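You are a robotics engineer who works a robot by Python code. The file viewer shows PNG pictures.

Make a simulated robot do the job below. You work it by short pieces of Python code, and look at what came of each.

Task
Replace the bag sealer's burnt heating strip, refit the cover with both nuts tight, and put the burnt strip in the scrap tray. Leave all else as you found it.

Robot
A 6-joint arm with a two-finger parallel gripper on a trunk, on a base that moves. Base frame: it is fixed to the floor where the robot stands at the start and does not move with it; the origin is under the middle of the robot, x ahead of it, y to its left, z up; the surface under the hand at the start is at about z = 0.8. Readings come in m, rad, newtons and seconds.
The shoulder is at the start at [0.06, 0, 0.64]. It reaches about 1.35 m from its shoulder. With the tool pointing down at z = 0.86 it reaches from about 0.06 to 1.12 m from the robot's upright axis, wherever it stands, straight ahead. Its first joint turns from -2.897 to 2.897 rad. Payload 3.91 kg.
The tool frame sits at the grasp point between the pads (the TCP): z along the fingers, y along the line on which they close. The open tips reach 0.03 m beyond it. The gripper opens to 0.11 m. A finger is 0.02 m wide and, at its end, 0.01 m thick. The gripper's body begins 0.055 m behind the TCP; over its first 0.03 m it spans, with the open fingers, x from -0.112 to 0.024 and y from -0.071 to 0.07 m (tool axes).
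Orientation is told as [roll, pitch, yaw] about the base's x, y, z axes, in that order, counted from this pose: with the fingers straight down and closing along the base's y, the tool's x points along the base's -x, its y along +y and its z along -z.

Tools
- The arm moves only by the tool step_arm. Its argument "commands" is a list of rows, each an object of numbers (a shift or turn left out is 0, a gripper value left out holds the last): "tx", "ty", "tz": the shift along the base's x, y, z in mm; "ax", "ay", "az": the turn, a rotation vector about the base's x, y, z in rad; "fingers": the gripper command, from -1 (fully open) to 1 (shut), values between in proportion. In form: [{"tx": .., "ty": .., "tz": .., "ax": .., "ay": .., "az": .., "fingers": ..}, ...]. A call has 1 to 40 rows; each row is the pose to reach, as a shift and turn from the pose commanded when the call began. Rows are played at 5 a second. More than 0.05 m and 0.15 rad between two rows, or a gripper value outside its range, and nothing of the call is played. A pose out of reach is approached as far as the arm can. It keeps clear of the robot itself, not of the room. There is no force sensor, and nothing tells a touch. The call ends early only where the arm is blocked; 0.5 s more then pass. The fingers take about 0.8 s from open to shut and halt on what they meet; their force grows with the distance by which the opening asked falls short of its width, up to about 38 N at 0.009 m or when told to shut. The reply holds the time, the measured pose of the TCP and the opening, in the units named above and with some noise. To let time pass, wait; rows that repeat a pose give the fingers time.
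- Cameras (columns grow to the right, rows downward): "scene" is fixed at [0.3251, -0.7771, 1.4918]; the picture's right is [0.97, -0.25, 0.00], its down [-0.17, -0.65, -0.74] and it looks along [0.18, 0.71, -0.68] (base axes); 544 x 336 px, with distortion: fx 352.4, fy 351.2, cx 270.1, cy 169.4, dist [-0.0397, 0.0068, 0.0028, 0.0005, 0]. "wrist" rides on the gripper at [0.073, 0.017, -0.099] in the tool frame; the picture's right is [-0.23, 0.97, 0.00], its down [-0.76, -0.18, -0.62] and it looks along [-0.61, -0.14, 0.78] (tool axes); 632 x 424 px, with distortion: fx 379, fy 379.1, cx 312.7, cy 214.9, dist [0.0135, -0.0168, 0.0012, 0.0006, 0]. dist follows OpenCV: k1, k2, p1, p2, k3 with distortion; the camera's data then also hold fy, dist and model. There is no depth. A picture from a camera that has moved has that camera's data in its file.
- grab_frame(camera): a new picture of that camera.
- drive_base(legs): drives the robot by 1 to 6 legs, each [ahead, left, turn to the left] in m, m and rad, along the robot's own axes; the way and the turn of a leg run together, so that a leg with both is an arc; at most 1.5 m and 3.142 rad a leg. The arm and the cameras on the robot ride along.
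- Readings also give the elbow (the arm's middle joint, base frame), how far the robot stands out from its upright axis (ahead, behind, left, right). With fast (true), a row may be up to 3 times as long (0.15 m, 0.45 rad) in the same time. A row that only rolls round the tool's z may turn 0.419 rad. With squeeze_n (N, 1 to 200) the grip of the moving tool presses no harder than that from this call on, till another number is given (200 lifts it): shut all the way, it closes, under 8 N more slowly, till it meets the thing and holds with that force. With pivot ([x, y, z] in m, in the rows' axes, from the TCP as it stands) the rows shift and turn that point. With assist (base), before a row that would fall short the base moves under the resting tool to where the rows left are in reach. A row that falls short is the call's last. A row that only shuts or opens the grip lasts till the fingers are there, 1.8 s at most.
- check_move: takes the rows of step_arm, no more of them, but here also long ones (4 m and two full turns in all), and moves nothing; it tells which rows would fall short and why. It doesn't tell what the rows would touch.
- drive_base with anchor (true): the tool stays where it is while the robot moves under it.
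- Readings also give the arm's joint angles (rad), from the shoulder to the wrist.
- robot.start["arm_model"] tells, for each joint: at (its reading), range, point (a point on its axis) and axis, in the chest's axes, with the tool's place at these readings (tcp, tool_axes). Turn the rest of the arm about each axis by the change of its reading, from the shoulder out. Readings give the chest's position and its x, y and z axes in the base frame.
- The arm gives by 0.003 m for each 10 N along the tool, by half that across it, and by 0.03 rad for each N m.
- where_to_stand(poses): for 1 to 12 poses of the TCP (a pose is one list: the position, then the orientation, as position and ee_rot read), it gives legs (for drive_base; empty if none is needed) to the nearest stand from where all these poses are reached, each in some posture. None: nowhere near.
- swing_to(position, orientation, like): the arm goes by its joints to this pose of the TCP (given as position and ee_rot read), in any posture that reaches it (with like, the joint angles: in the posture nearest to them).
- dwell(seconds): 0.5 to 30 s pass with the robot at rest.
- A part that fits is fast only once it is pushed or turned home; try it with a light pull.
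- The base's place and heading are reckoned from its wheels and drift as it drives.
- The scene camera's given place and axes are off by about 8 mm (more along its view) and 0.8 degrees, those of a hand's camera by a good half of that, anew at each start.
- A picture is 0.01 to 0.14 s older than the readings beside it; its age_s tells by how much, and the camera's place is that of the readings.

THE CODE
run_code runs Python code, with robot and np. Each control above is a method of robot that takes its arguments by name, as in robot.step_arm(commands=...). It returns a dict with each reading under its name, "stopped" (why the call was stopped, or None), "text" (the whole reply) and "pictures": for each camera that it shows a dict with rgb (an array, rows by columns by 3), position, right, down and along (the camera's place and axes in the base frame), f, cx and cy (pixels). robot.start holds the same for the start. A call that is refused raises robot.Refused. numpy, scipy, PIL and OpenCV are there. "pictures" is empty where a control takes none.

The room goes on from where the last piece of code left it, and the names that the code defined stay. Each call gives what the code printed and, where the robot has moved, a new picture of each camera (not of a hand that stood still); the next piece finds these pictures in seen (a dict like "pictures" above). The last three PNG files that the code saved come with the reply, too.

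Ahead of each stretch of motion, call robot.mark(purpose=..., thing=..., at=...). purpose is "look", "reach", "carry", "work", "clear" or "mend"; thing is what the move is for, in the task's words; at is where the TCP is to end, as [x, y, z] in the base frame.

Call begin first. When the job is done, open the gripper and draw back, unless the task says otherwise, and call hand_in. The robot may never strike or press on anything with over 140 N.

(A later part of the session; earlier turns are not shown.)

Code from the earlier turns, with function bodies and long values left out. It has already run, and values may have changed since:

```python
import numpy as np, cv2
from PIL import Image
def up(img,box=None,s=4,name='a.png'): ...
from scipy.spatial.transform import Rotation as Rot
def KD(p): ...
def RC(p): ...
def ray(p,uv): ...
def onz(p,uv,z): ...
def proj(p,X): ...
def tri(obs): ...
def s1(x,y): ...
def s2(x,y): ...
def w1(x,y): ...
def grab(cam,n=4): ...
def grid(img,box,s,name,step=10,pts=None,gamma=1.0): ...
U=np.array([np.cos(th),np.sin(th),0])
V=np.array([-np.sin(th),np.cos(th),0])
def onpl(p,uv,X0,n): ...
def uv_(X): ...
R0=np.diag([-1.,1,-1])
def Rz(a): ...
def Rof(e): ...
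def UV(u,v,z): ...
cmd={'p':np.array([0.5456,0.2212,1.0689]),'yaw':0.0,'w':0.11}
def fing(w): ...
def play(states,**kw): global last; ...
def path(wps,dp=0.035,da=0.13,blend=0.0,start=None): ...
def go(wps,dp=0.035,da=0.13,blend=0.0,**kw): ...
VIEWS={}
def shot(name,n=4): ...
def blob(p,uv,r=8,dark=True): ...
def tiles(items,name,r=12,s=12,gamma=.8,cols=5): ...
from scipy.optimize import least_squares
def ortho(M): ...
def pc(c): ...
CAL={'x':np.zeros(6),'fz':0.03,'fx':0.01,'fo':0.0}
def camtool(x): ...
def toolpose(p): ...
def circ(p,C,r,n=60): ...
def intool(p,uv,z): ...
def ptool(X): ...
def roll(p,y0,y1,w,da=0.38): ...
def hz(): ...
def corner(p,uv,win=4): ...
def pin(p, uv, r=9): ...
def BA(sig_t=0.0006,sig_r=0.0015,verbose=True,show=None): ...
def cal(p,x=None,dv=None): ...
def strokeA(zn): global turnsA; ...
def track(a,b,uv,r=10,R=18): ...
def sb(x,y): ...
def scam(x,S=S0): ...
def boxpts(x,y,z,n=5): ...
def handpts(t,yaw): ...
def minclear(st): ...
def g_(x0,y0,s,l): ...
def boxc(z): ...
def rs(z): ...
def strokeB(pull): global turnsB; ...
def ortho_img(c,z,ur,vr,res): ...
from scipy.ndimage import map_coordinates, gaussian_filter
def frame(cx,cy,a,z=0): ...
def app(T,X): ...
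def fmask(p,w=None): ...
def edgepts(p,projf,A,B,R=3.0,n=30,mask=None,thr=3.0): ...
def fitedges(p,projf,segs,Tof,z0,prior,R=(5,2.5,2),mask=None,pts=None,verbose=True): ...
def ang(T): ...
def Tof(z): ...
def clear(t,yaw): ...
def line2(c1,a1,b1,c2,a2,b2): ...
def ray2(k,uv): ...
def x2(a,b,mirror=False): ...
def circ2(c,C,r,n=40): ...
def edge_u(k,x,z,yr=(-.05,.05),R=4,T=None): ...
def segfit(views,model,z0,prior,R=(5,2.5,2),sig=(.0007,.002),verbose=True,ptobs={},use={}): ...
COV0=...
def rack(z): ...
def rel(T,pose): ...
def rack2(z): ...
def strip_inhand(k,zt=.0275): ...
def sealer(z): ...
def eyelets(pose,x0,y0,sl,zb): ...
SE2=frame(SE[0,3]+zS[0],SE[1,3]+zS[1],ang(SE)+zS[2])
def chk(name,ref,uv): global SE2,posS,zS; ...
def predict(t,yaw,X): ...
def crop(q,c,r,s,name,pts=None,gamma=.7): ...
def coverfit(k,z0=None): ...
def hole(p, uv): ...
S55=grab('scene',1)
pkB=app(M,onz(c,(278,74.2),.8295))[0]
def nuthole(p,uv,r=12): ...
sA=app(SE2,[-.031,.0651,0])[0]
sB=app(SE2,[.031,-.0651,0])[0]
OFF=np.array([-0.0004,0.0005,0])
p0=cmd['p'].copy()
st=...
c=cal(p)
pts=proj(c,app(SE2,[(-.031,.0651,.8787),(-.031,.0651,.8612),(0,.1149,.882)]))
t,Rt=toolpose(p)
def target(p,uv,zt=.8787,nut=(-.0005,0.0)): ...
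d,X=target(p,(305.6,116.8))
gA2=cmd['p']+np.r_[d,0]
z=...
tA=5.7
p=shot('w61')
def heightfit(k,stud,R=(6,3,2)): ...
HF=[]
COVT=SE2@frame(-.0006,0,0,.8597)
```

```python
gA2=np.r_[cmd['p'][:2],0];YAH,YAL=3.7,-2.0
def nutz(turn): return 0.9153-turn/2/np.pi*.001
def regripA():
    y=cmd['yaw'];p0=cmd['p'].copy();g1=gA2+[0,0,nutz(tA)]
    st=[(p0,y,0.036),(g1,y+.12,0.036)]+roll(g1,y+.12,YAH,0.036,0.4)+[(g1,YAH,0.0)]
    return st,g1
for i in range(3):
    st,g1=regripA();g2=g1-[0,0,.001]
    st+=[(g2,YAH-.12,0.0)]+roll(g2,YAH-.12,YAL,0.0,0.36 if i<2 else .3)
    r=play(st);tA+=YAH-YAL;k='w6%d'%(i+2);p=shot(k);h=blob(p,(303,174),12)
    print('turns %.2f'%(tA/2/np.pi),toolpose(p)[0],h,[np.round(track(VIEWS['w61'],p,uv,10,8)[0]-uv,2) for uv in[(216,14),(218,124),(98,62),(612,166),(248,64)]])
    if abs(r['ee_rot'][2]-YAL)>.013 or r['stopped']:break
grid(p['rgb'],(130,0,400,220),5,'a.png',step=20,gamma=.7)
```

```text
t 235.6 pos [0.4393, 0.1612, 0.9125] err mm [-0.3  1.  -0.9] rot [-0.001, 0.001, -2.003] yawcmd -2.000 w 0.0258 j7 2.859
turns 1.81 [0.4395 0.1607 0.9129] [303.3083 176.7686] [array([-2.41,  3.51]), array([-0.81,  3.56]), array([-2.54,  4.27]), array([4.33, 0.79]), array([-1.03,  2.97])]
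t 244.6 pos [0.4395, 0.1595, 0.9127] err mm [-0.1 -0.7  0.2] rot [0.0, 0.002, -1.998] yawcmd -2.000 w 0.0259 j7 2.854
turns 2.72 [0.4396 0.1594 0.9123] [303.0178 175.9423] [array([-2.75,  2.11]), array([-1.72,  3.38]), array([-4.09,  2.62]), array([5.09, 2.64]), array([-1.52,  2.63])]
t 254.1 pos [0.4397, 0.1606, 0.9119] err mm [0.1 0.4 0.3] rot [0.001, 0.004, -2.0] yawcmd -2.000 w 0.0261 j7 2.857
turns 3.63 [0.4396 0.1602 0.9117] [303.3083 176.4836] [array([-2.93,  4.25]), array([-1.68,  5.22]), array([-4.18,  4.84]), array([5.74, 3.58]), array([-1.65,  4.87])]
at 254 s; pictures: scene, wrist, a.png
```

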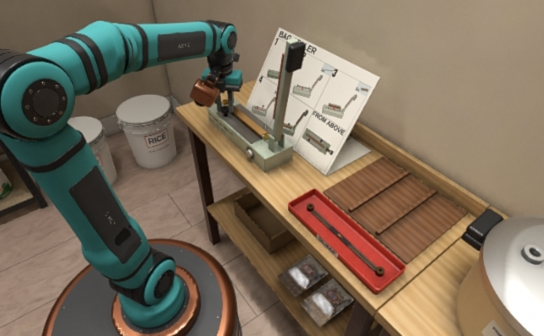

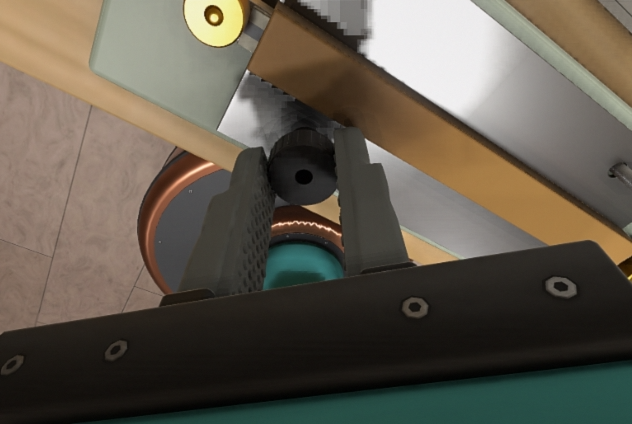

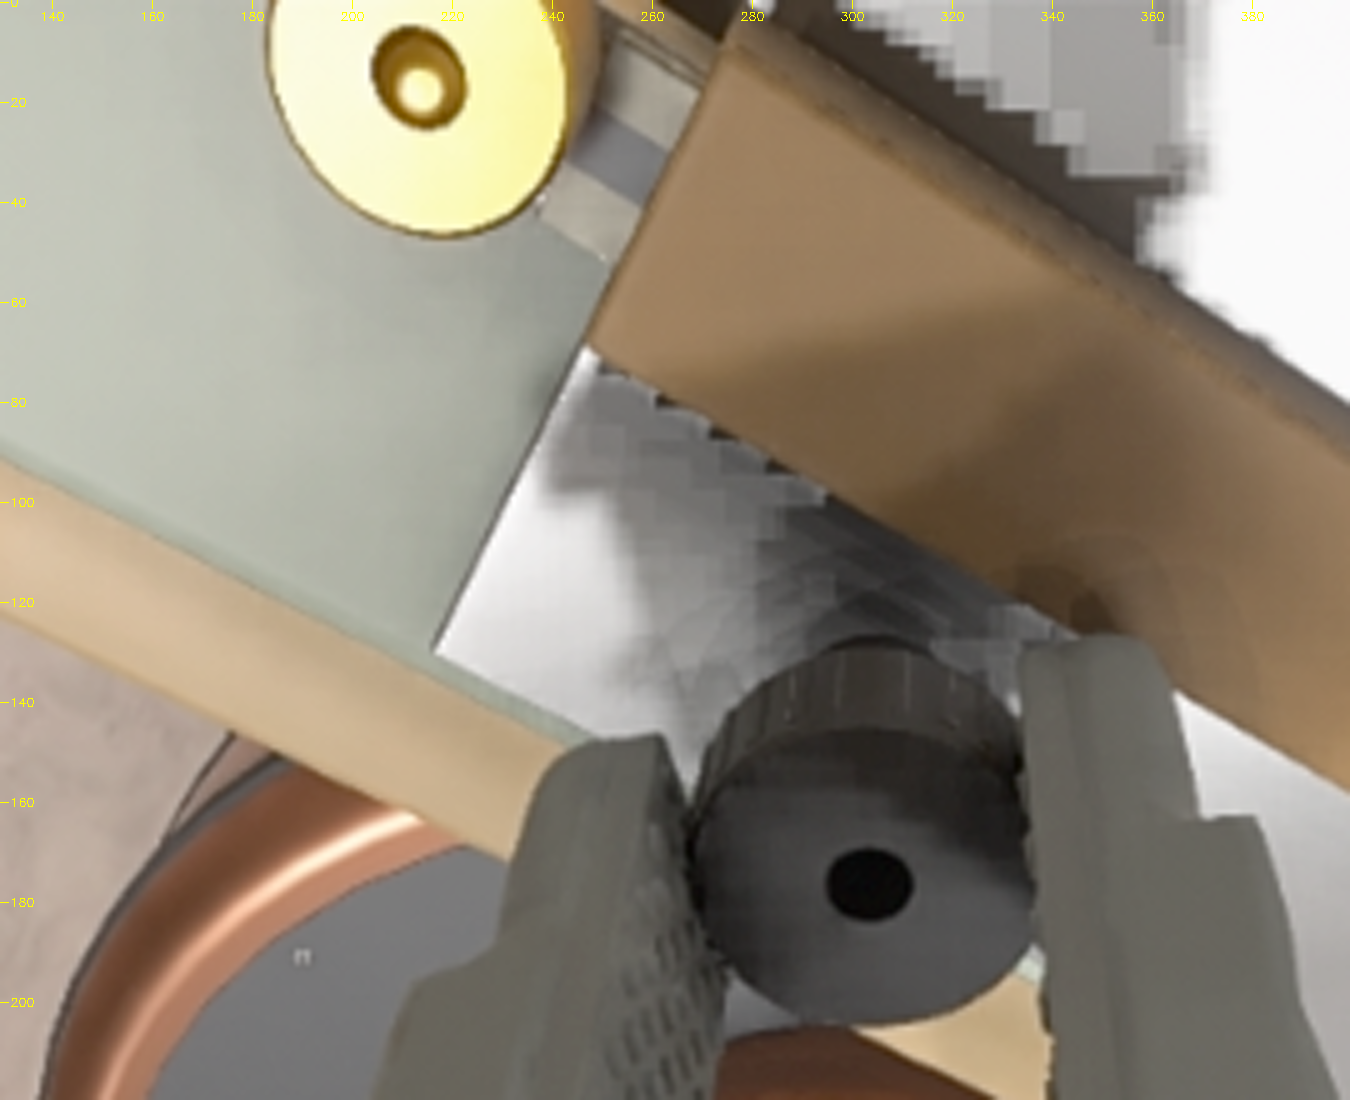

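```python
def pnp(k,obs):
    p=VIEWS[k];t,Rt=toolpose(p);Rc,Pc=camtool(CAL['x']);X=np.array([a for a,b in obs]);q=np.array([b for a,b in obs])
    def res(z):
        R=Rot.from_rotvec(z[3:]).as_matrix()@Rt;return np.r_[((pc(((X-t-z[:3])@R-Pc)@Rc.T)-q)/.35).ravel(),z[:3]/.0008,z[3:]/.002]
    s=least_squares(res,np.zeros(6),x_scale=1e-3);z=s.x
    return (t+z[:3],Rot.from_rotvec(z[3:]).as_matrix()@Rt),np.round(s.fun[:-6]*.35,1)
def nuttop(k,pose,stud):
    p=dict(VIEWS[k]);p['pose']=pose;o,d=ray(cal(p),blob(p,(303,175),12));s=((stud-o)[:2]@d[:2])/(d[:2]@d[:2]);return (o+s*d)[2]
ref=[(216.3,12),(217.8,125),(247.5,64.5),(607.5,164.5)]
X0=[app(SE2,(0,.1149,.882))[0],app(SE2,(-.0466,.0998,.8612))[0],app(SE2,(-.0114,.0998,.8758))[0],app(SE2,(.0304,-.0651,.8612))[0]]
for k in['w61','w62','w63','w64']:
    o=[(X,track(VIEWS['w61'],VIEWS[k],uv,9,8)[0]) for X,uv in zip(X0,ref)];ps,e=pnp(k,o);print(k,ps[0],nuttop(k,ps,sA),e)
def knurl(p):
    h=blob(p,(303,175),12);C=intool(p,h,.020);a=np.radians(np.arange(-60,60.1,.5))+np.radians(13)
    g=p['rgb'].astype(float).mean(2);rows=[]
    for z in np.arange(.019,.0335,.0002):
        q=ptool(np.c_[C[0]+.0134*np.cos(a),C[1]+.0134*np.sin(a),z+0*a]);rows.append(map_coordinates(g,[q[:,1],q[:,0]],order=3))
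    return np.array(rows)
def kn_img(keys,name='a.png'):
    ims=[]
    for k in keys:
        m=knurl(VIEWS[k]);m=m-gaussian_filter(m,(0.01,12));im=np.clip(128+m*9,0,255).astype(np.uint8);im=cv2.resize(im,None,fx=5,fy=2,interpolation=cv2.INTER_CUBIC)
        cv2.putText(im,k,(4,14),0,.5,255,1);ims.append(im)
    Image.fromarray(np.vstack(ims)).save(name)
st,g1=regripA();g2=g1-[0,0,.0005]
play(st);shot('t0');ks=['t0'];y=YAH
r=play([(g2,YAH-.12,0.0)]+roll(g2,YAH-.12,YAH-1.8,0.0,0.25));tA+=1.8;shot('t1');ks.append('t1');print(tA/2/np.pi)
kn_img(ks)
```

```text
w61 [0.4404 0.1602 0.9163] 0.8944271862782411 [ 0.5  0.7 -0.5 -0.2 -0.3 -0.6  0.3  0.1]
w62 [0.4405 0.1605 0.914 ] 0.8936813585594944 [ 0.7  0.4 -0.5 -0.2 -0.6 -0.3  0.3  0.1]
w63 [0.4403 0.1601 0.913 ] 0.892706111816957 [ 0.7  0.5 -0.6 -0.2 -0.5 -0.6  0.2  0.1]
w64 [0.4405 0.1605 0.9124] 0.891810774302898 [ 0.7  0.5 -0.5 -0.2 -0.5 -0.5  0.2  0.1]
t 259.2 pos [0.4397, 0.1601, 0.911] err mm [ 0.1 -0.1 -0.7] rot [-0.005, 0.001, -2.579] yawcmd 3.700 w 0.0266 j7 -2.85
t 261.5 pos [0.4395, 0.1587, 0.9113] err mm [-0.1 -1.5  0.1] rot [-0.003, -0.003, 1.907] yawcmd 1.900 w 0.0266 j7 -1.051
3.915211600060626
at 262 s; pictures: scene, wrist, a.png
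```

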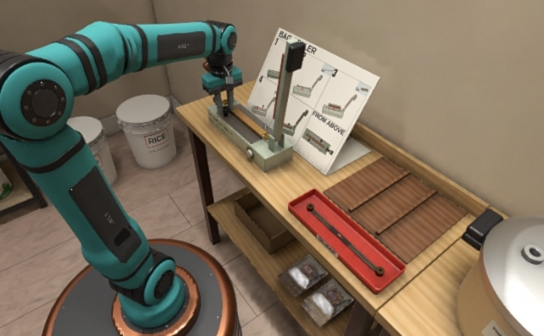

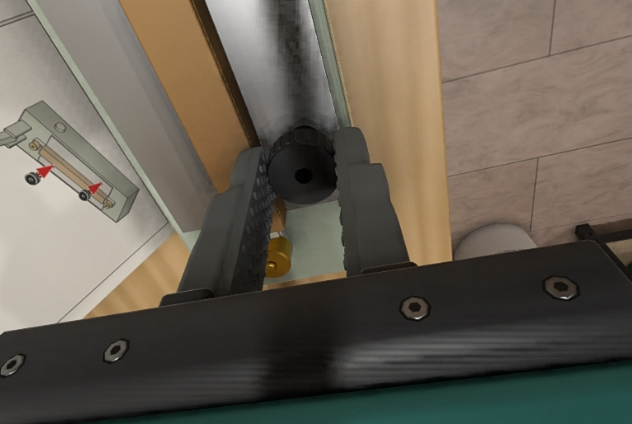

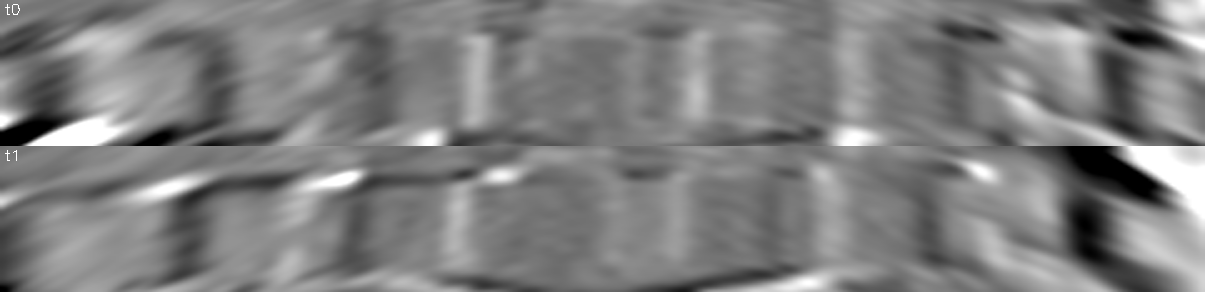

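```python
def tstep(name,d=0.393):
    y=cmd['yaw'];r=play([(cmd['p'],y-d*f,0.0) for f in(.3,.65,1.0)]);p=shot(name)
    lag=Rot.from_matrix(toolpose(p)[1]@(Rz(cmd['yaw'])@R0).T).as_rotvec()[2];print(name,'lag %.4f'%lag,blob(p,(303,175),12));return lag
tstep('t2');tA+=.393;ks.append('t2')
S_=grab('scene',1);print([np.round(track(S55,S_,uv,4,5)[0]-uv,2) for uv in[(296,45),(265,159),(265,170),(291,143)]])
kn_img(ks)
```

```text
t 262.6 pos [0.4392, 0.1589, 0.9113] err mm [-0.4 -1.3  0.1] rot [-0.001, 0.004, 1.517] yawcmd 1.507 w 0.0266 j7 -0.658
t2 lag 0.0096 [303.2299 175.4921]
[array([-0.04, -0.  ]), array([-0.15, -0.05]), array([-0.02, -0.04]), array([-0.06, -0.17])]
at 263 s; pictures: scene, wrist, a.png
```

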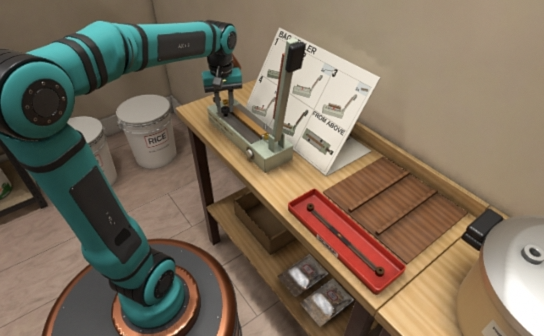

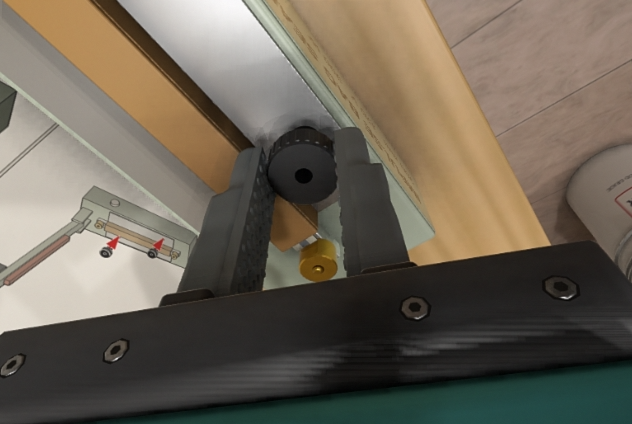

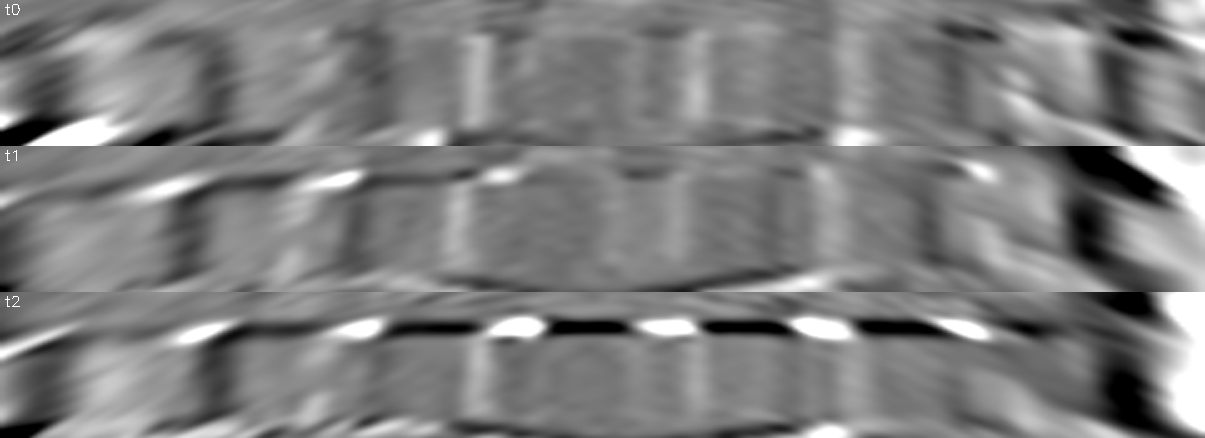

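```python
print([blob(VIEWS[k],(303,175),12) for k in ks])
def raw(keys,name='b.png'):
    ims=[cv2.resize(((VIEWS[k]['rgb'][120:190,262:344]/255.)**.55*255).astype(np.uint8),None,fx=7,fy=7,interpolation=cv2.INTER_CUBIC) for k in keys]
    while len(ims)%3:ims.append(ims[0]*0)
    Image.fromarray(np.vstack([np.hstack(ims[i:i+3]) for i in range(0,len(ims),3)])).save(name)
raw(ks)
for k in ks+['w62','w63','w64']:print(k,Rot.from_matrix(toolpose(VIEWS[k])[1]@(Rz(VIEWS[k]['cmd']['yaw'])@R0).T).as_rotvec(),VIEWS[k]['q'][-1]+VIEWS[k]['cmd']['yaw']+VIEWS[k]['q'][0])
```

```text
[array([303.1649, 175.3591]), array([304.5027, 174.9099]), array([303.2299, 175.4921])]
t0 [0.0044 0.0022 0.003 ] 1.1102230246251565e-16
t1 [ 0.0035 -0.0014  0.0052] -0.0029999999999997806
t2 [-0.0057 -0.0008  0.0096] -0.005999999999999894
w62 [ 0.0019 -0.0001 -0.0036] 0.0060000000000008935
w63 [ 0.0017 -0.0002  0.0019] 0.001000000000001
w64 [ 0.003  -0.0019 -0.    ] 0.004000000000000226
at 263 s; pictures: b.png
```

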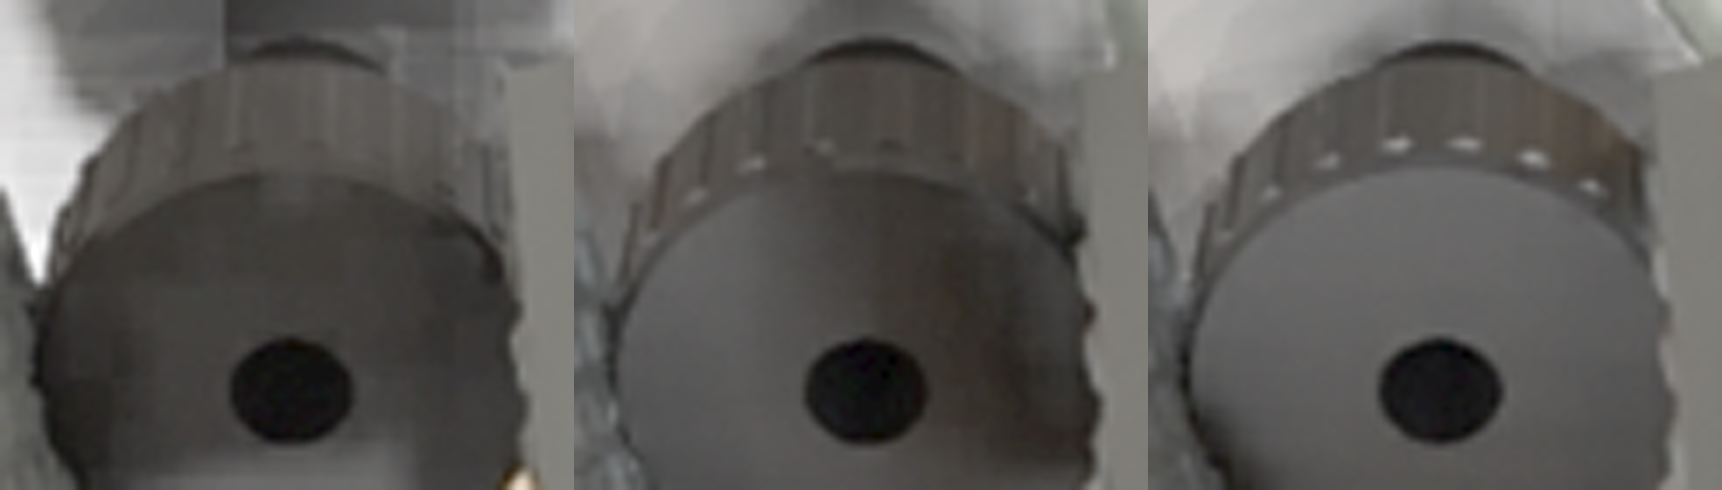

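```python
HC=np.array([303.2,175.4])
def knurl(p):
    C=intool(p,HC,.020);a=np.radians(np.arange(-60,60.1,.5))+np.radians(13)
    g=p['rgb'].astype(float).mean(2);rows=[]
    for z in np.arange(.019,.0335,.0002):
        q=ptool(np.c_[C[0]+.0134*np.cos(a),C[1]+.0134*np.sin(a),z+0*a]);rows.append(map_coordinates(g,[q[:,1],q[:,0]],order=3))
    return np.array(rows)
def moved():
    S_=grab('scene',1);m=[np.round(track(S55,S_,uv,4,5)[0]-uv,2) for uv in[(296,45),(265,159),(265,170),(291,143)]];print('sealer shift px',m);return np.abs(m).max()
tstep('t3');tA+=.393;ks.append('t3');moved();print(tA/2/np.pi)
kn_img(ks)
```

```text
t 263.7 pos [0.439, 0.159, 0.9113] err mm [-0.6 -1.2  0.1] rot [-0.001, 0.006, 1.124] yawcmd 1.114 w 0.0266 j7 -0.265
t3 lag 0.0093 [303.0717 175.6571]
sealer shift px [array([-0.04, -0.01]), array([-0.17, -0.06]), array([-0.03, -0.03]), array([-0.06, -0.18])]
4.0403073853308555
at 264 s; pictures: scene, wrist, a.png
```

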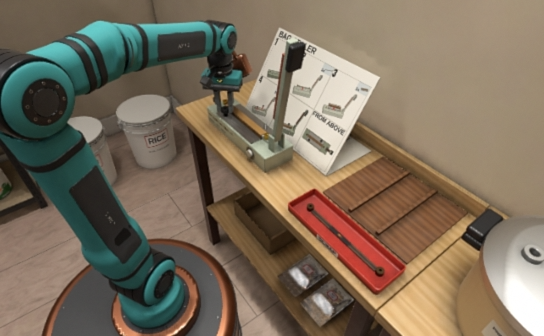

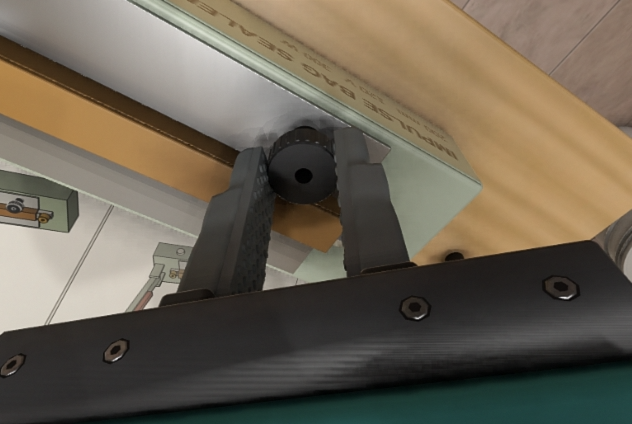

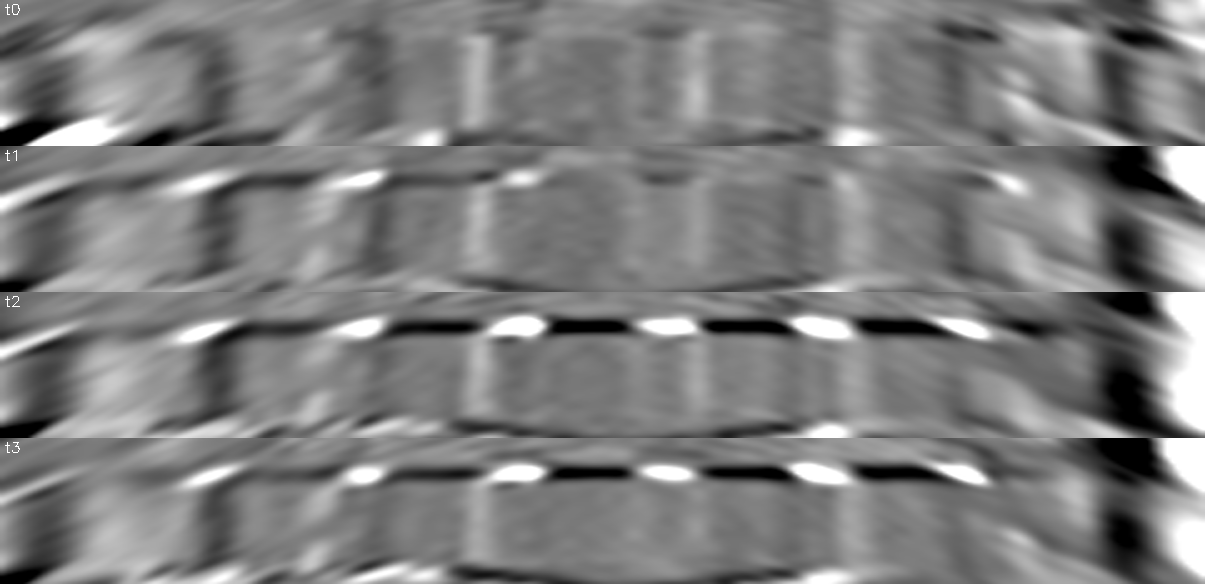

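```python
def kshift(a,b):
    f=lambda k:(lambda m:m-gaussian_filter(m,10))(knurl(VIEWS[k])[28:58].mean(0))
    A,B=f(a),f(b);cs=[np.corrcoef(A[30:-30],B[30+s:len(B)-30+s])[0,1] for s in range(-15,16)]
    return (np.argmax(cs)-15)*.5,round(max(cs),2)
for i in range(4,10):
    k='t%d'%i;lag=tstep(k);tA+=.393;ks.append(k);sh=kshift(ks[-2],k);print('  turns %.2f'%(tA/2/np.pi),sh)
    if moved()>.5 or lag>.015 or abs(sh[0])>1.4 or sh[1]<.6:break
kn_img(ks[-6:])
```

```text
t 264.8 pos [0.4387, 0.1583, 0.9111] err mm [-0.9 -1.9 -0.1] rot [0.0, 0.01, 0.728] yawcmd 0.721 w 0.0266 j7 0.126
t4 lag 0.0077 [303.204  175.2735]
  turns 4.10 (np.float64(0.0), np.float64(0.95))
sealer shift px [array([-0.04, -0.01]), array([-0.16, -0.05]), array([-0.02, -0.02]), array([-0.15, -0.05])]
t 265.9 pos [0.4385, 0.1585, 0.9111] err mm [-1.1 -1.7 -0.1] rot [0.0, 0.009, 0.336] yawcmd 0.328 w 0.0266 j7 0.515
t5 lag 0.0080 [303.1758 175.3532]
  turns 4.17 (np.float64(0.0), np.float64(0.93))
sealer shift px [array([-0.04, -0.  ]), array([-0.15, -0.06]), array([-0.02, -0.04]), array([-0.05, -0.16])]
t 267.0 pos [0.4395, 0.1581, 0.9111] err mm [-0.1 -2.1 -0.1] rot [-0.003, 0.007, -0.051] yawcmd -0.065 w 0.0265 j7 0.904
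t6 lag 0.0146 [302.3369 173.0115]
  turns 4.23 (np.float64(-7.0), np.float64(0.65))
sealer shift px [array([-0.03, -0.01]), array([-0.15, -0.04]), array([-0.02, -0.02]), array([-0.17, -0.07])]
at 267 s; pictures: scene, wrist, a.png
```

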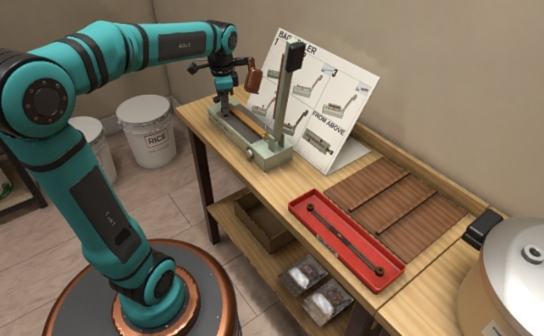

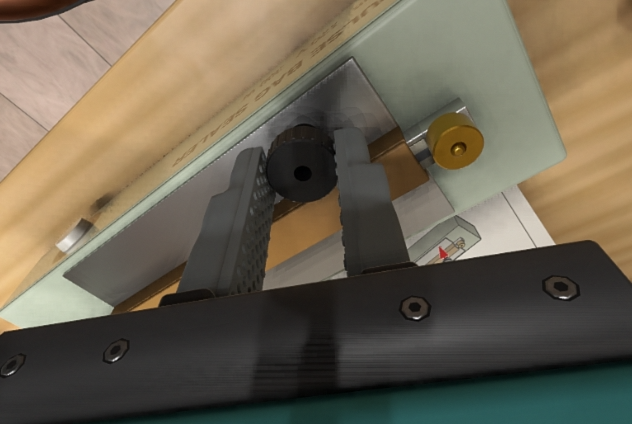

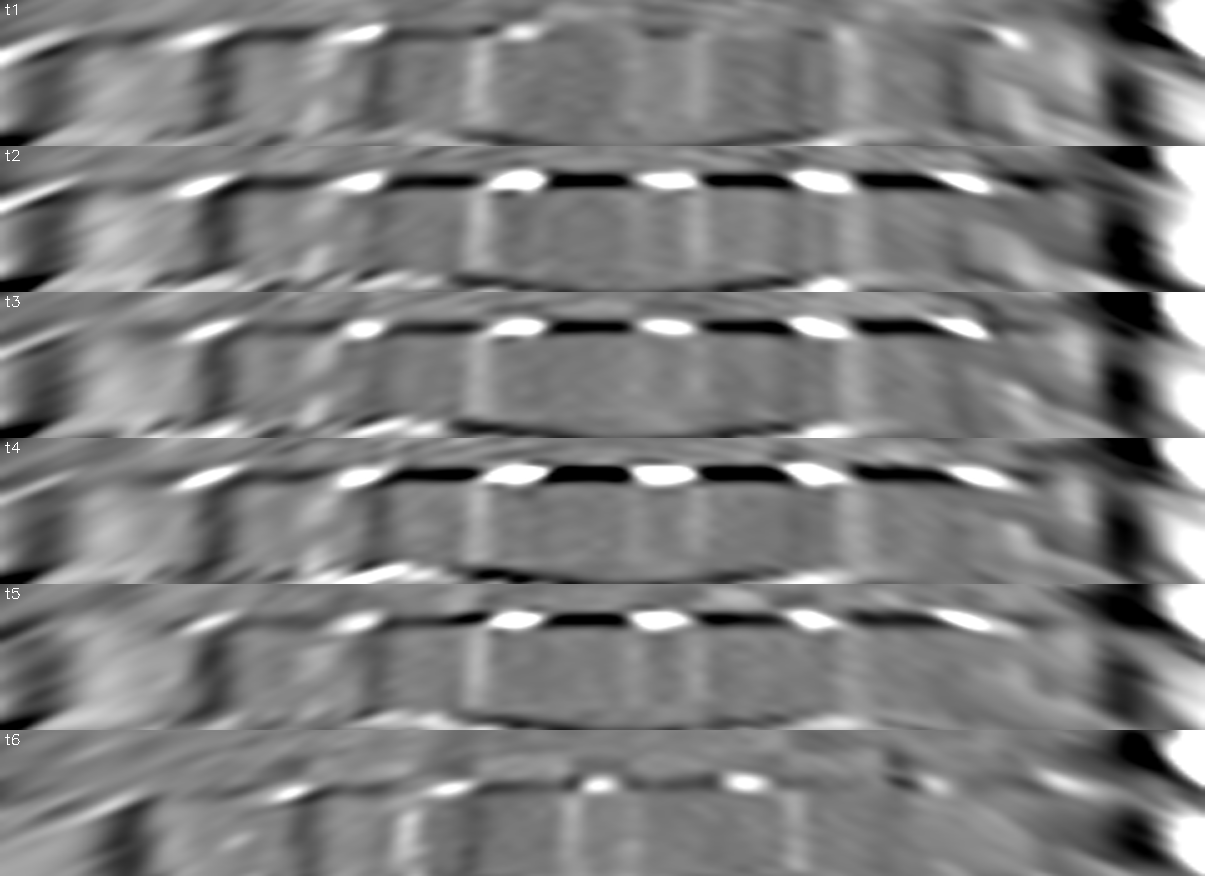

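```python
lag=tstep('t7',0.175);ks.append('t7');moved()
def centre(p,uv=(303,174)):
    # hole centre from its rim, robust to uneven light
    g=gaussian_filter(p['rgb'].astype(float).mean(2),.5);c=np.array(uv,float)
    for it in range(3):
        q=[]
        for a in np.linspace(0,2*np.pi,32,endpoint=False):
            s=np.arange(3,13,.2);pr_=map_coordinates(g,[c[1]+s*np.sin(a),c[0]+s*np.cos(a)],order=1);d=pr_[2:]-pr_[:-2];q.append(c+s[d.argmax()+1]*np.array([np.cos(a),np.sin(a)]))
        c=np.array(cv2.fitEllipse(np.array(q,np.float32))[0])
    return c
def knurl(p):
    C=intool(p,centre(p),.020);a=np.radians(np.arange(-60,60.1,.5))+np.radians(13)
    g=p['rgb'].astype(float).mean(2);rows=[]
    for z in np.arange(.019,.0335,.0002):
        q=ptool(np.c_[C[0]+.0134*np.cos(a),C[1]+.0134*np.sin(a),z+0*a]);rows.append(map_coordinates(g,[q[:,1],q[:,0]],order=3))
    return np.array(rows)
print([centre(VIEWS[k]) for k in ks[-3:]],kshift('t5','t6'),kshift('t6','t7'))
kn_img(ks[-3:])
```

```text
t 268.0 pos [0.4407, 0.1603, 0.9105] err mm [ 1.1  0.1 -0.7] rot [-0.004, 0.002, -0.228] yawcmd -0.240 w 0.0263 j7 1.084
t7 lag 0.0115 [301.4265 170.389 ]
sealer shift px [array([-0.03, -0.01]), array([-0.15, -0.05]), array([-0.05, -0.02]), array([-0.07, -0.17])]
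[array([303.2399, 175.3652]), array([302.4126, 173.0363]), array([301.4892, 170.4828])] (np.float64(-5.0), np.float64(0.9)) (np.float64(6.5), np.float64(0.92))
at 268 s; pictures: scene, wrist, a.png
```

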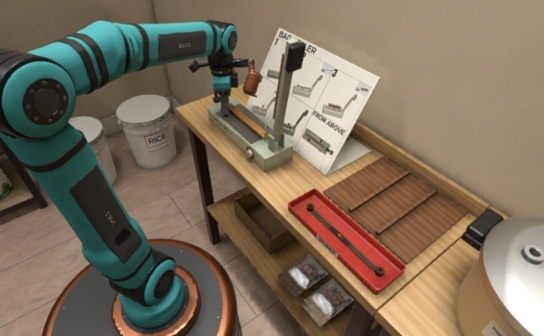

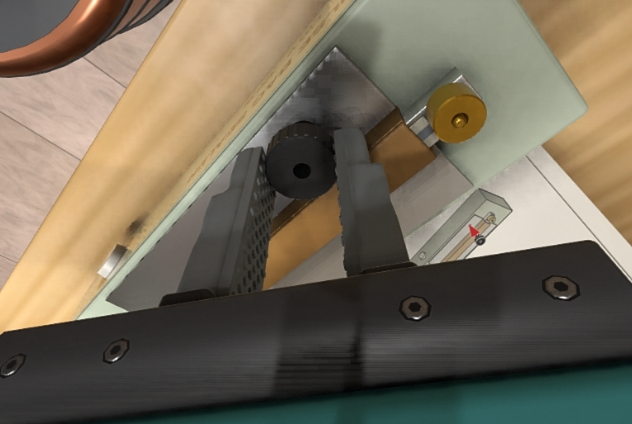

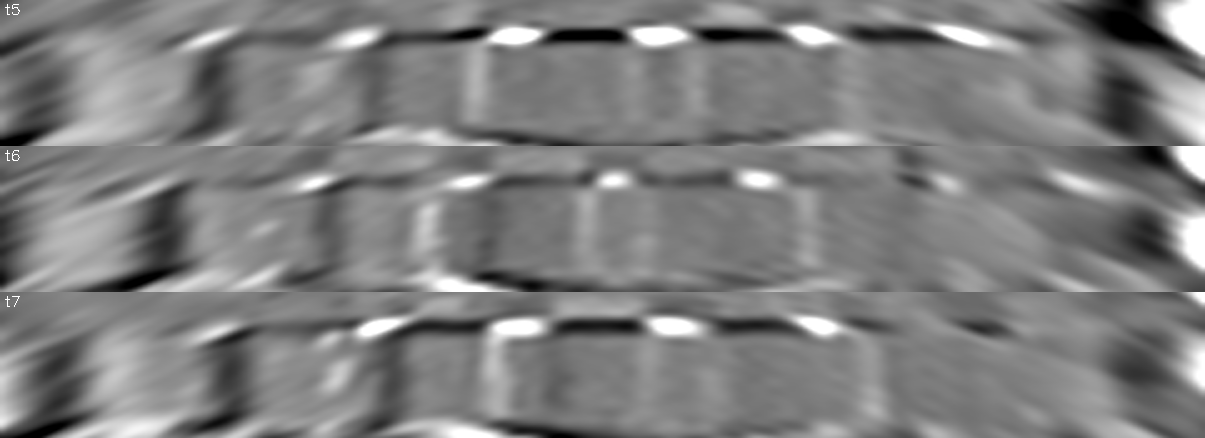

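```python
y=cmd['yaw'];r=play([(cmd['p'],y-d,0.0) for d in(0,.05,.11,.175)],squeeze_n=200);p=shot('t8');ks.append('t8');moved()
print(kshift('t7','t8'),centre(p,(301,169)))
kn_img(ks[-3:])
for k in['t6','t7','t8']:
    print(k,proj(cal(VIEWS[k]),[X0[0],X0[1],app(SE2,(.0454,.0998,.8612))[0],app(SE2,(-.0466,-.0998,.8612))[0]]).round(1).tolist())
tiles([(VIEWS['t8'],uv,'') for uv in proj(cal(p),[X0[0],X0[1],app(SE2,(.0454,.0998,.8612))[0],app(SE2,(-.0466,-.0998,.8612))[0],app(SE2,(.0102,.0998,.8758))[0]])],'b.png')
```

```text
t 269.3 pos [0.4406, 0.16, 0.9105] err mm [ 1.  -0.2 -0.7] rot [-0.005, -0.001, -0.403] yawcmd -0.415 w 0.0261 j7 1.258
sealer shift px [array([-0.03, -0.  ]), array([-0.14, -0.05]), array([-0.05, -0.01]), array([-0.22, -0.11])]
(np.float64(-6.5), np.float64(0.92)) [301.513  170.4185]
t6 [[459.7, 149.7], [354.3, 57.2], [456.5, 211.9], [62.8, 276.6]]
t7 [[458.8, 122.6], [335.6, 47.5], [473.8, 187.2], [105.4, 301.8]]
t8 [[453.7, 94.6], [317.1, 41.0], [488.4, 159.1], [147.7, 320.3]]
at 269 s; pictures: scene, wrist, a.png, b.png
```

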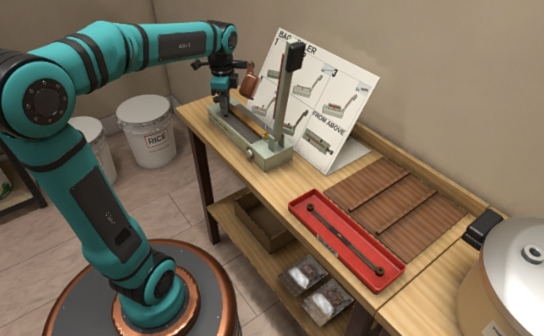

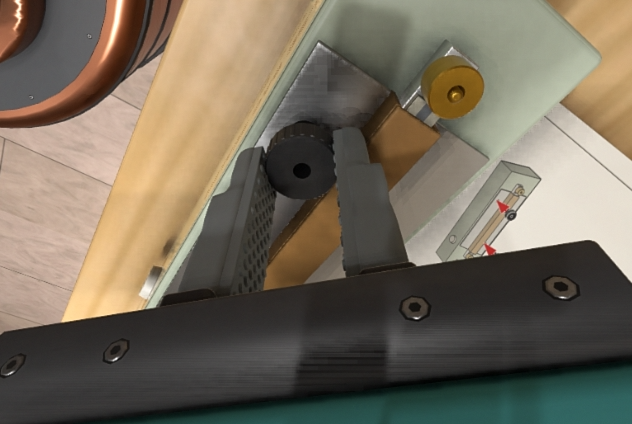

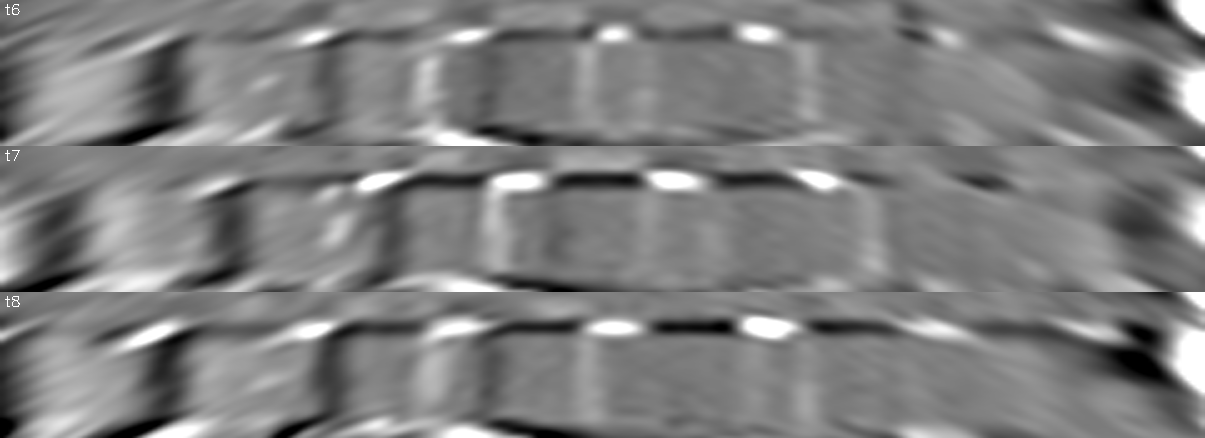

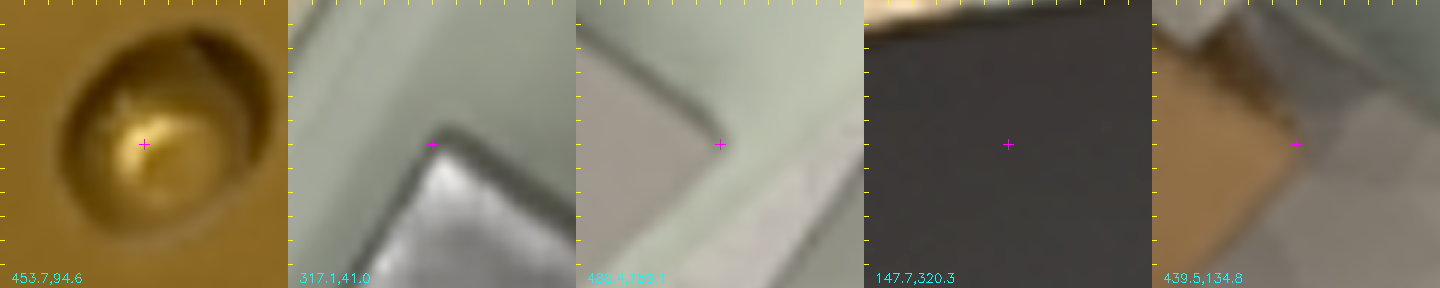

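```python
o=[(X0[0],(455.3,93.8)),(X0[1],(318,41.7)),(app(SE2,(.0454,.0998,.8612))[0],(488.9,159.1)),(app(SE2,(.0102,.0998,.8758))[0],(440,134.8))]
ps,e=pnp('t8',o);q=dict(VIEWS['t8']);q['pose']=ps;o_,d=ray(cal(q),centre(q,(301,170)));s=((sA-o_)[:2]@d[:2])/(d[:2]@d[:2]);print('nut top',o_+s*d,e)
p0=cmd['p'].copy();y=cmd['yaw']
robot.mark(purpose='clear',thing='front cover nut',at=[float(x) for x in p0+[0,0,.035]])
play([(p0,y,0.042),(p0+[0,0,.008],y,0.042),(p0+[0,0,.03],y+.05,0.042)],squeeze_n=30);p=shot('w65')
robot.mark(purpose='reach',thing='rear cover nut',at=[float(x) for x in pkB+[0,0,.0203]])
st=path([(p0+[0,0,.045]+.02*V,y+.25,None),(np.r_[pkB[:2],.945],1.05,None),(np.r_[pkB[:2],.872],1.36,0.042)],dp=0.035,da=.14,blend=.8)
print(minclear(st));play(st);p=shot('w66');c=cal(p)
h=nuthole(p,proj(c,pkB)[0],12);X=onz(c,h,.8295);t=toolpose(p)[0];print(h,X,pkB,X-t)
grid(p['rgb'],(200,60,420,260),5,'a.png',step=20,gamma=.7,pts=np.vstack([circ2(c,X,.0133),[h]]))
```

```text
nut top [0.439  0.1593 0.8911] [-0.6  0.7  0.1 -0.5  0.2 -0.2  0.4 -0.1]
t 270.7 pos [0.4406, 0.1611, 0.9415] err mm [1.  0.9 0.3] rot [-0.007, 0.001, -0.369] yawcmd -0.365 w 0.0417 j7 1.225
{'brown': (115, 67), 'barm': (143, 102), 'cam': (288, 169), 'body': (168, 83), 'blk': (183, 127), 'wrist': (191, 133), 'fore': (185, 999)}
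t 274.0 pos [0.4348, 0.331, 0.8709] err mm [ 0.6 -0.6 -1.1] rot [-0.005, -0.002, 1.361] yawcmd 1.360 w 0.0417 j7 -0.311
[307.4381 145.8133] [0.4336 0.331  0.8295] [0.4342 0.3316 0.8295] [-0.0012  0.0006 -0.042 ]
at 274 s; pictures: scene, wrist, a.png
```

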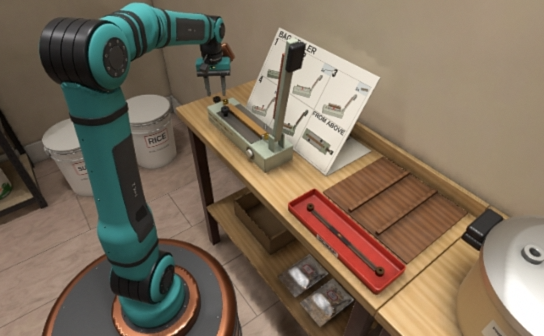

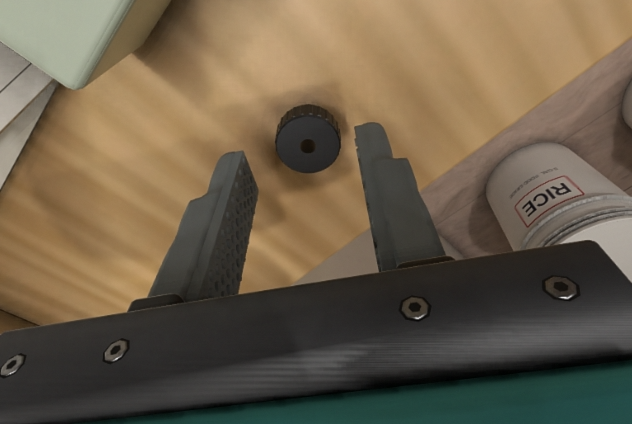

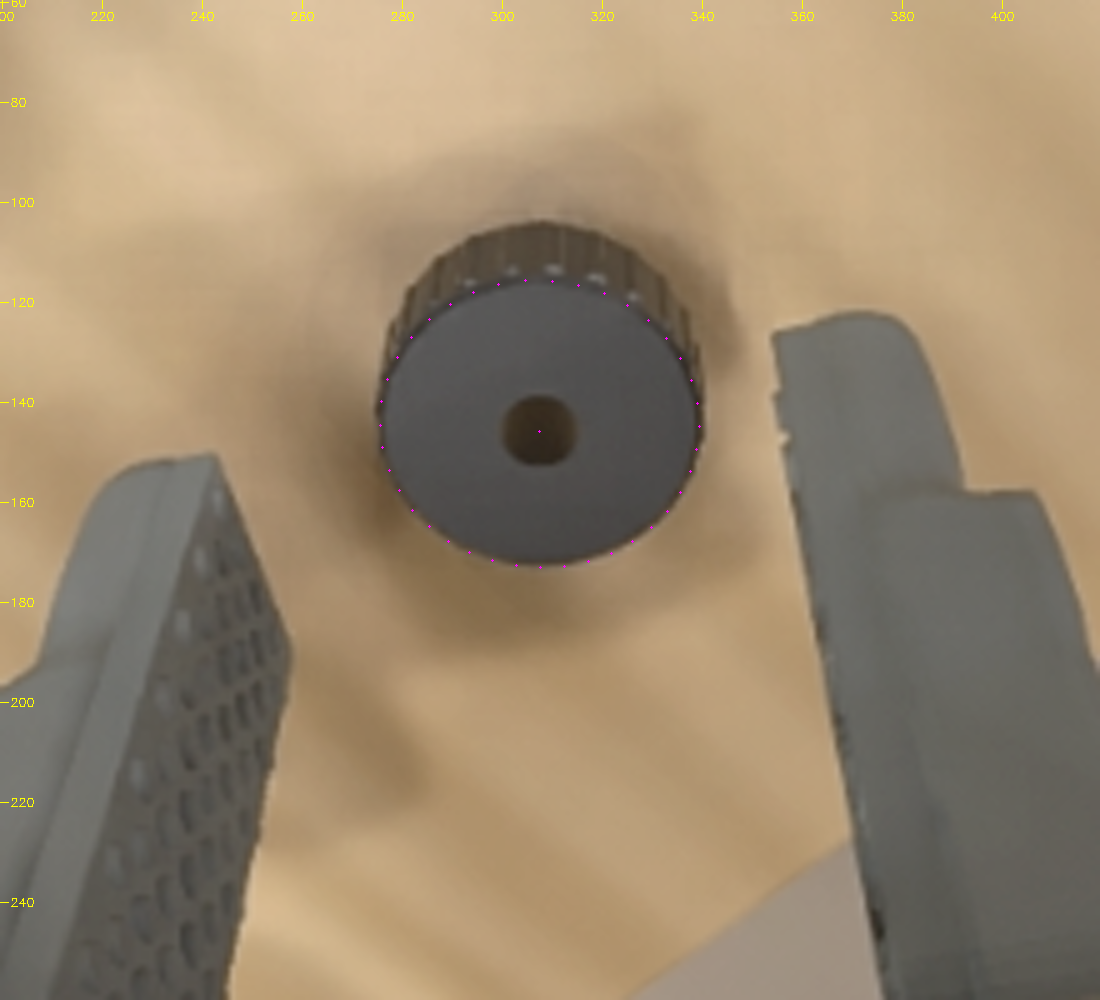

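```python
g=cmd['p']+np.r_[(X-t)[:2],0];g[2]=0.8503
st=path([(g,None,0.036)],dp=0.011)+[(g,cmd['yaw'],0.0)]
play(st,squeeze_n=30);p=shot('w67');h=nuthole(p,(302,174),13);nin=intool(p,h,.0204);print(h,nin,toolpose(p)[0])
assert abs(nin[0])<.0015 and abs(p['grip']-.026)<.0012
robot.mark(purpose='carry',thing='rear cover nut',at=[float(x) for x in sB+[0,0,.915]])
p0=cmd['p'].copy()
st=path([(p0+[0,0,.02],None,None),(p0+[0,0,.11]-.01*U,None,None),(sB+OFF+[0,0,.962]+.02*V,1.38,None),(sB+OFF+[0,0,.950],1.38,None)],dp=0.033,da=.13,blend=.7)
print(minclear(st));play(st);p=shot('w68');c=cal(p)
pts=proj(c,app(SE2,[(.031,-.0651,.8787),(.031,-.0651,.8612),(0,-.1149,.882)]));print(pts,centre(p))
grid(p['rgb'],(200,20,400,220),6,'a.png',step=10,gamma=.7,pts=pts)
```

```text
t 276.0 pos [0.4339, 0.3307, 0.8502] err mm [ 0.9 -1.4 -0.1] rot [-0.003, -0.003, 1.36] yawcmd 1.360 w 0.026 j7 -0.311
[303.3915 174.4523] [-0.0006  0.0001  0.0204] [0.4335 0.331  0.8505]
{'brown': (146, 47), 'barm': (128, 93), 'cam': (22, 167), 'body': (63, 82), 'blk': (114, 107), 'wrist': (54, 132), 'fore': (60, 999)}
t 279.3 pos [0.5439, 0.0612, 0.9482] err mm [ 0.3  0.2 -1.8] rot [0.002, 0.006, 1.378] yawcmd 1.380 w 0.026 j7 -0.817
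[[303.5444 117.5978]
 [304.154  103.663 ]
 [264.9692 -22.5943]] [303.5898 174.2385]
at 279 s; pictures: scene, wrist, a.png
```

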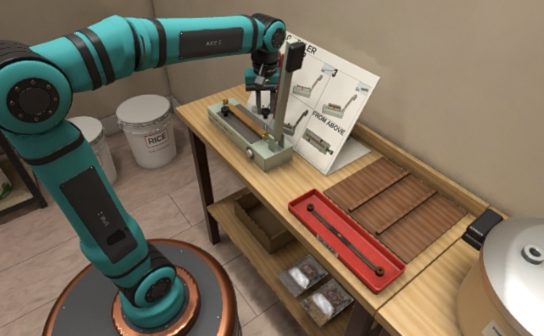

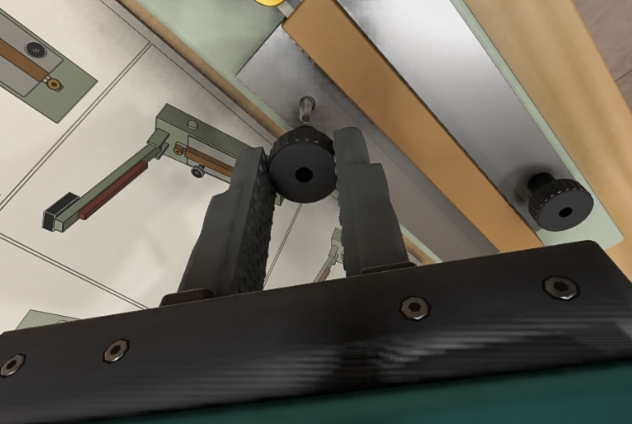

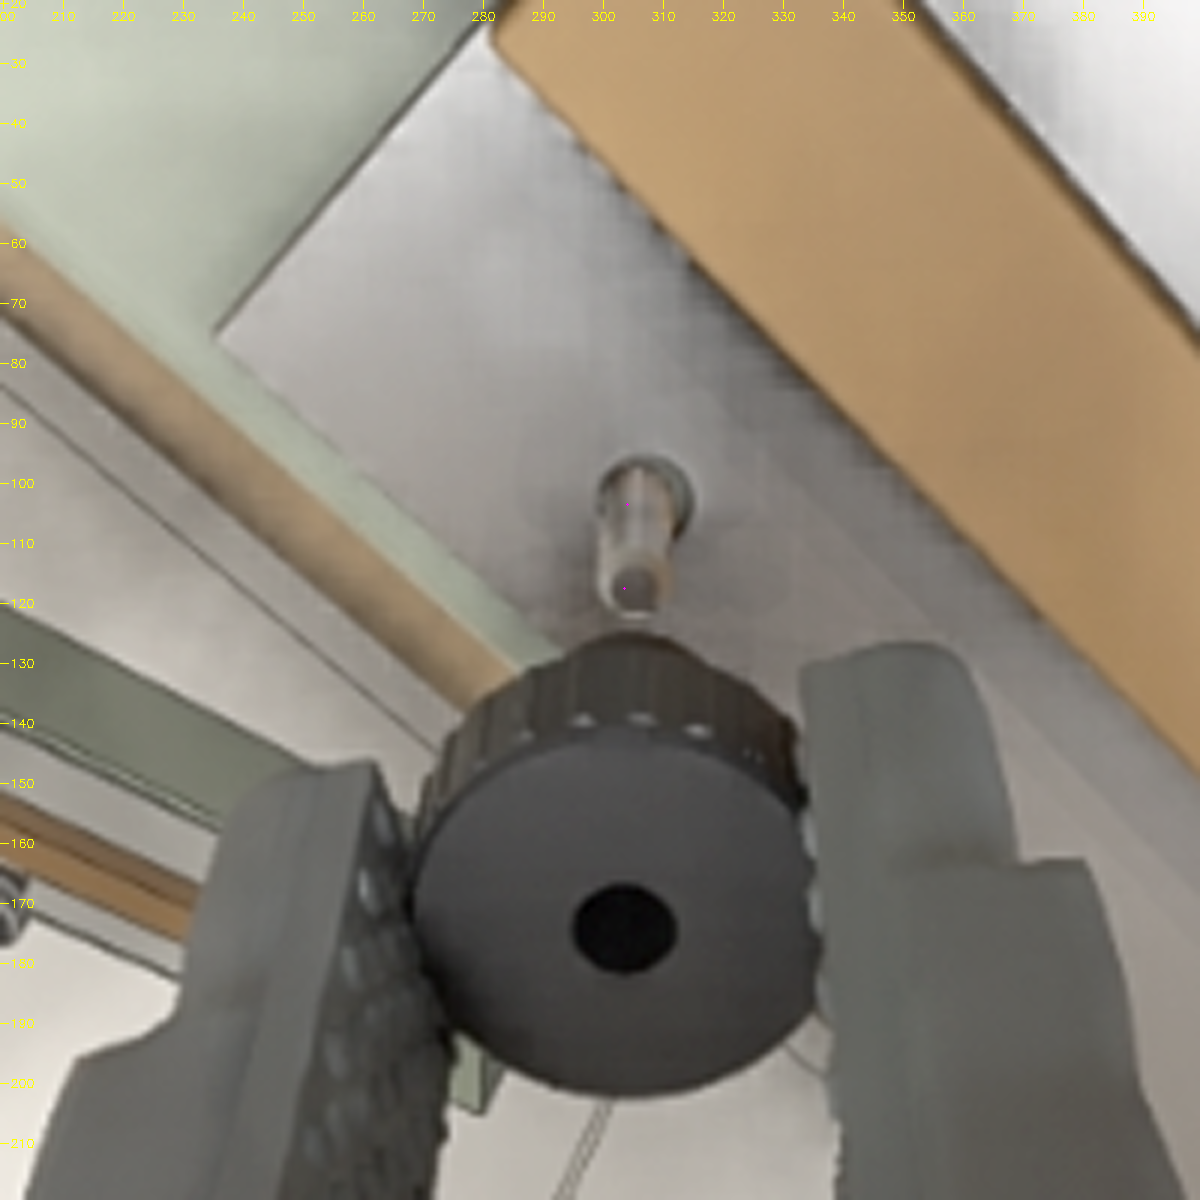

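```python
d,X=target(p,(305.2,117.7));print(d,X,toolpose(p)[0])
gB2=cmd['p']+np.r_[d,0];gB2[2]=0;YH,YL=1.38,-0.44
r=play([(gB2+[0,0,z],YH,0.0) for z in(.944,.938,.933,.930,.927,.924)]);z=hz();print(z,cmd['p'])
assert z[2]-cmd['p'][2]<.002
r=play([(gB2+[0,0,z],YH,0.0) for z in(.920,.917,.915,.914)]);z=hz();print(z,cmd['p']);p=shot('b0');print(centre(p))
assert z[2]<.9175
robot.mark(purpose='work',thing='rear cover nut',at=[float(x) for x in sB+[0,0,.911]])
r=play(roll(cmd['p'],YH,YL,0.0,0.25));tB=YH-YL;p=shot('b1');print(toolpose(p)[0],centre(p),kshift('b0','b1'))
```

```text
[-0.0004 -0.0008] [0.5433 0.0608 0.8787] [0.5438 0.0613 0.9486]
t 280.9 pos [0.5435, 0.0612, 0.9237] err mm [ 0.3  1.  -0.3] rot [0.003, 0.008, 1.377] yawcmd 1.380 w 0.026 j7 -0.817
[0.5435 0.0608 0.924 ] [0.5432 0.0602 0.924 ]
t 281.7 pos [0.5447, 0.0591, 0.9163] err mm [ 1.5 -1.1  2.3] rot [0.004, 0.008, 1.377] yawcmd 1.380 w 0.026 j7 -0.817
[0.544  0.0589 0.9162] [0.5432 0.0602 0.914 ]
[303.6006 173.8433]
t 284.0 pos [0.5428, 0.0599, 0.9155] err mm [-0.4 -0.3  1.5] rot [0.001, 0.003, -0.436] yawcmd -0.440 w 0.026 j7 0.993
[0.5429 0.0602 0.9161] [303.4427 173.8158] (np.float64(-0.5), np.float64(0.89))
at 284 s; pictures: scene, wrist
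```

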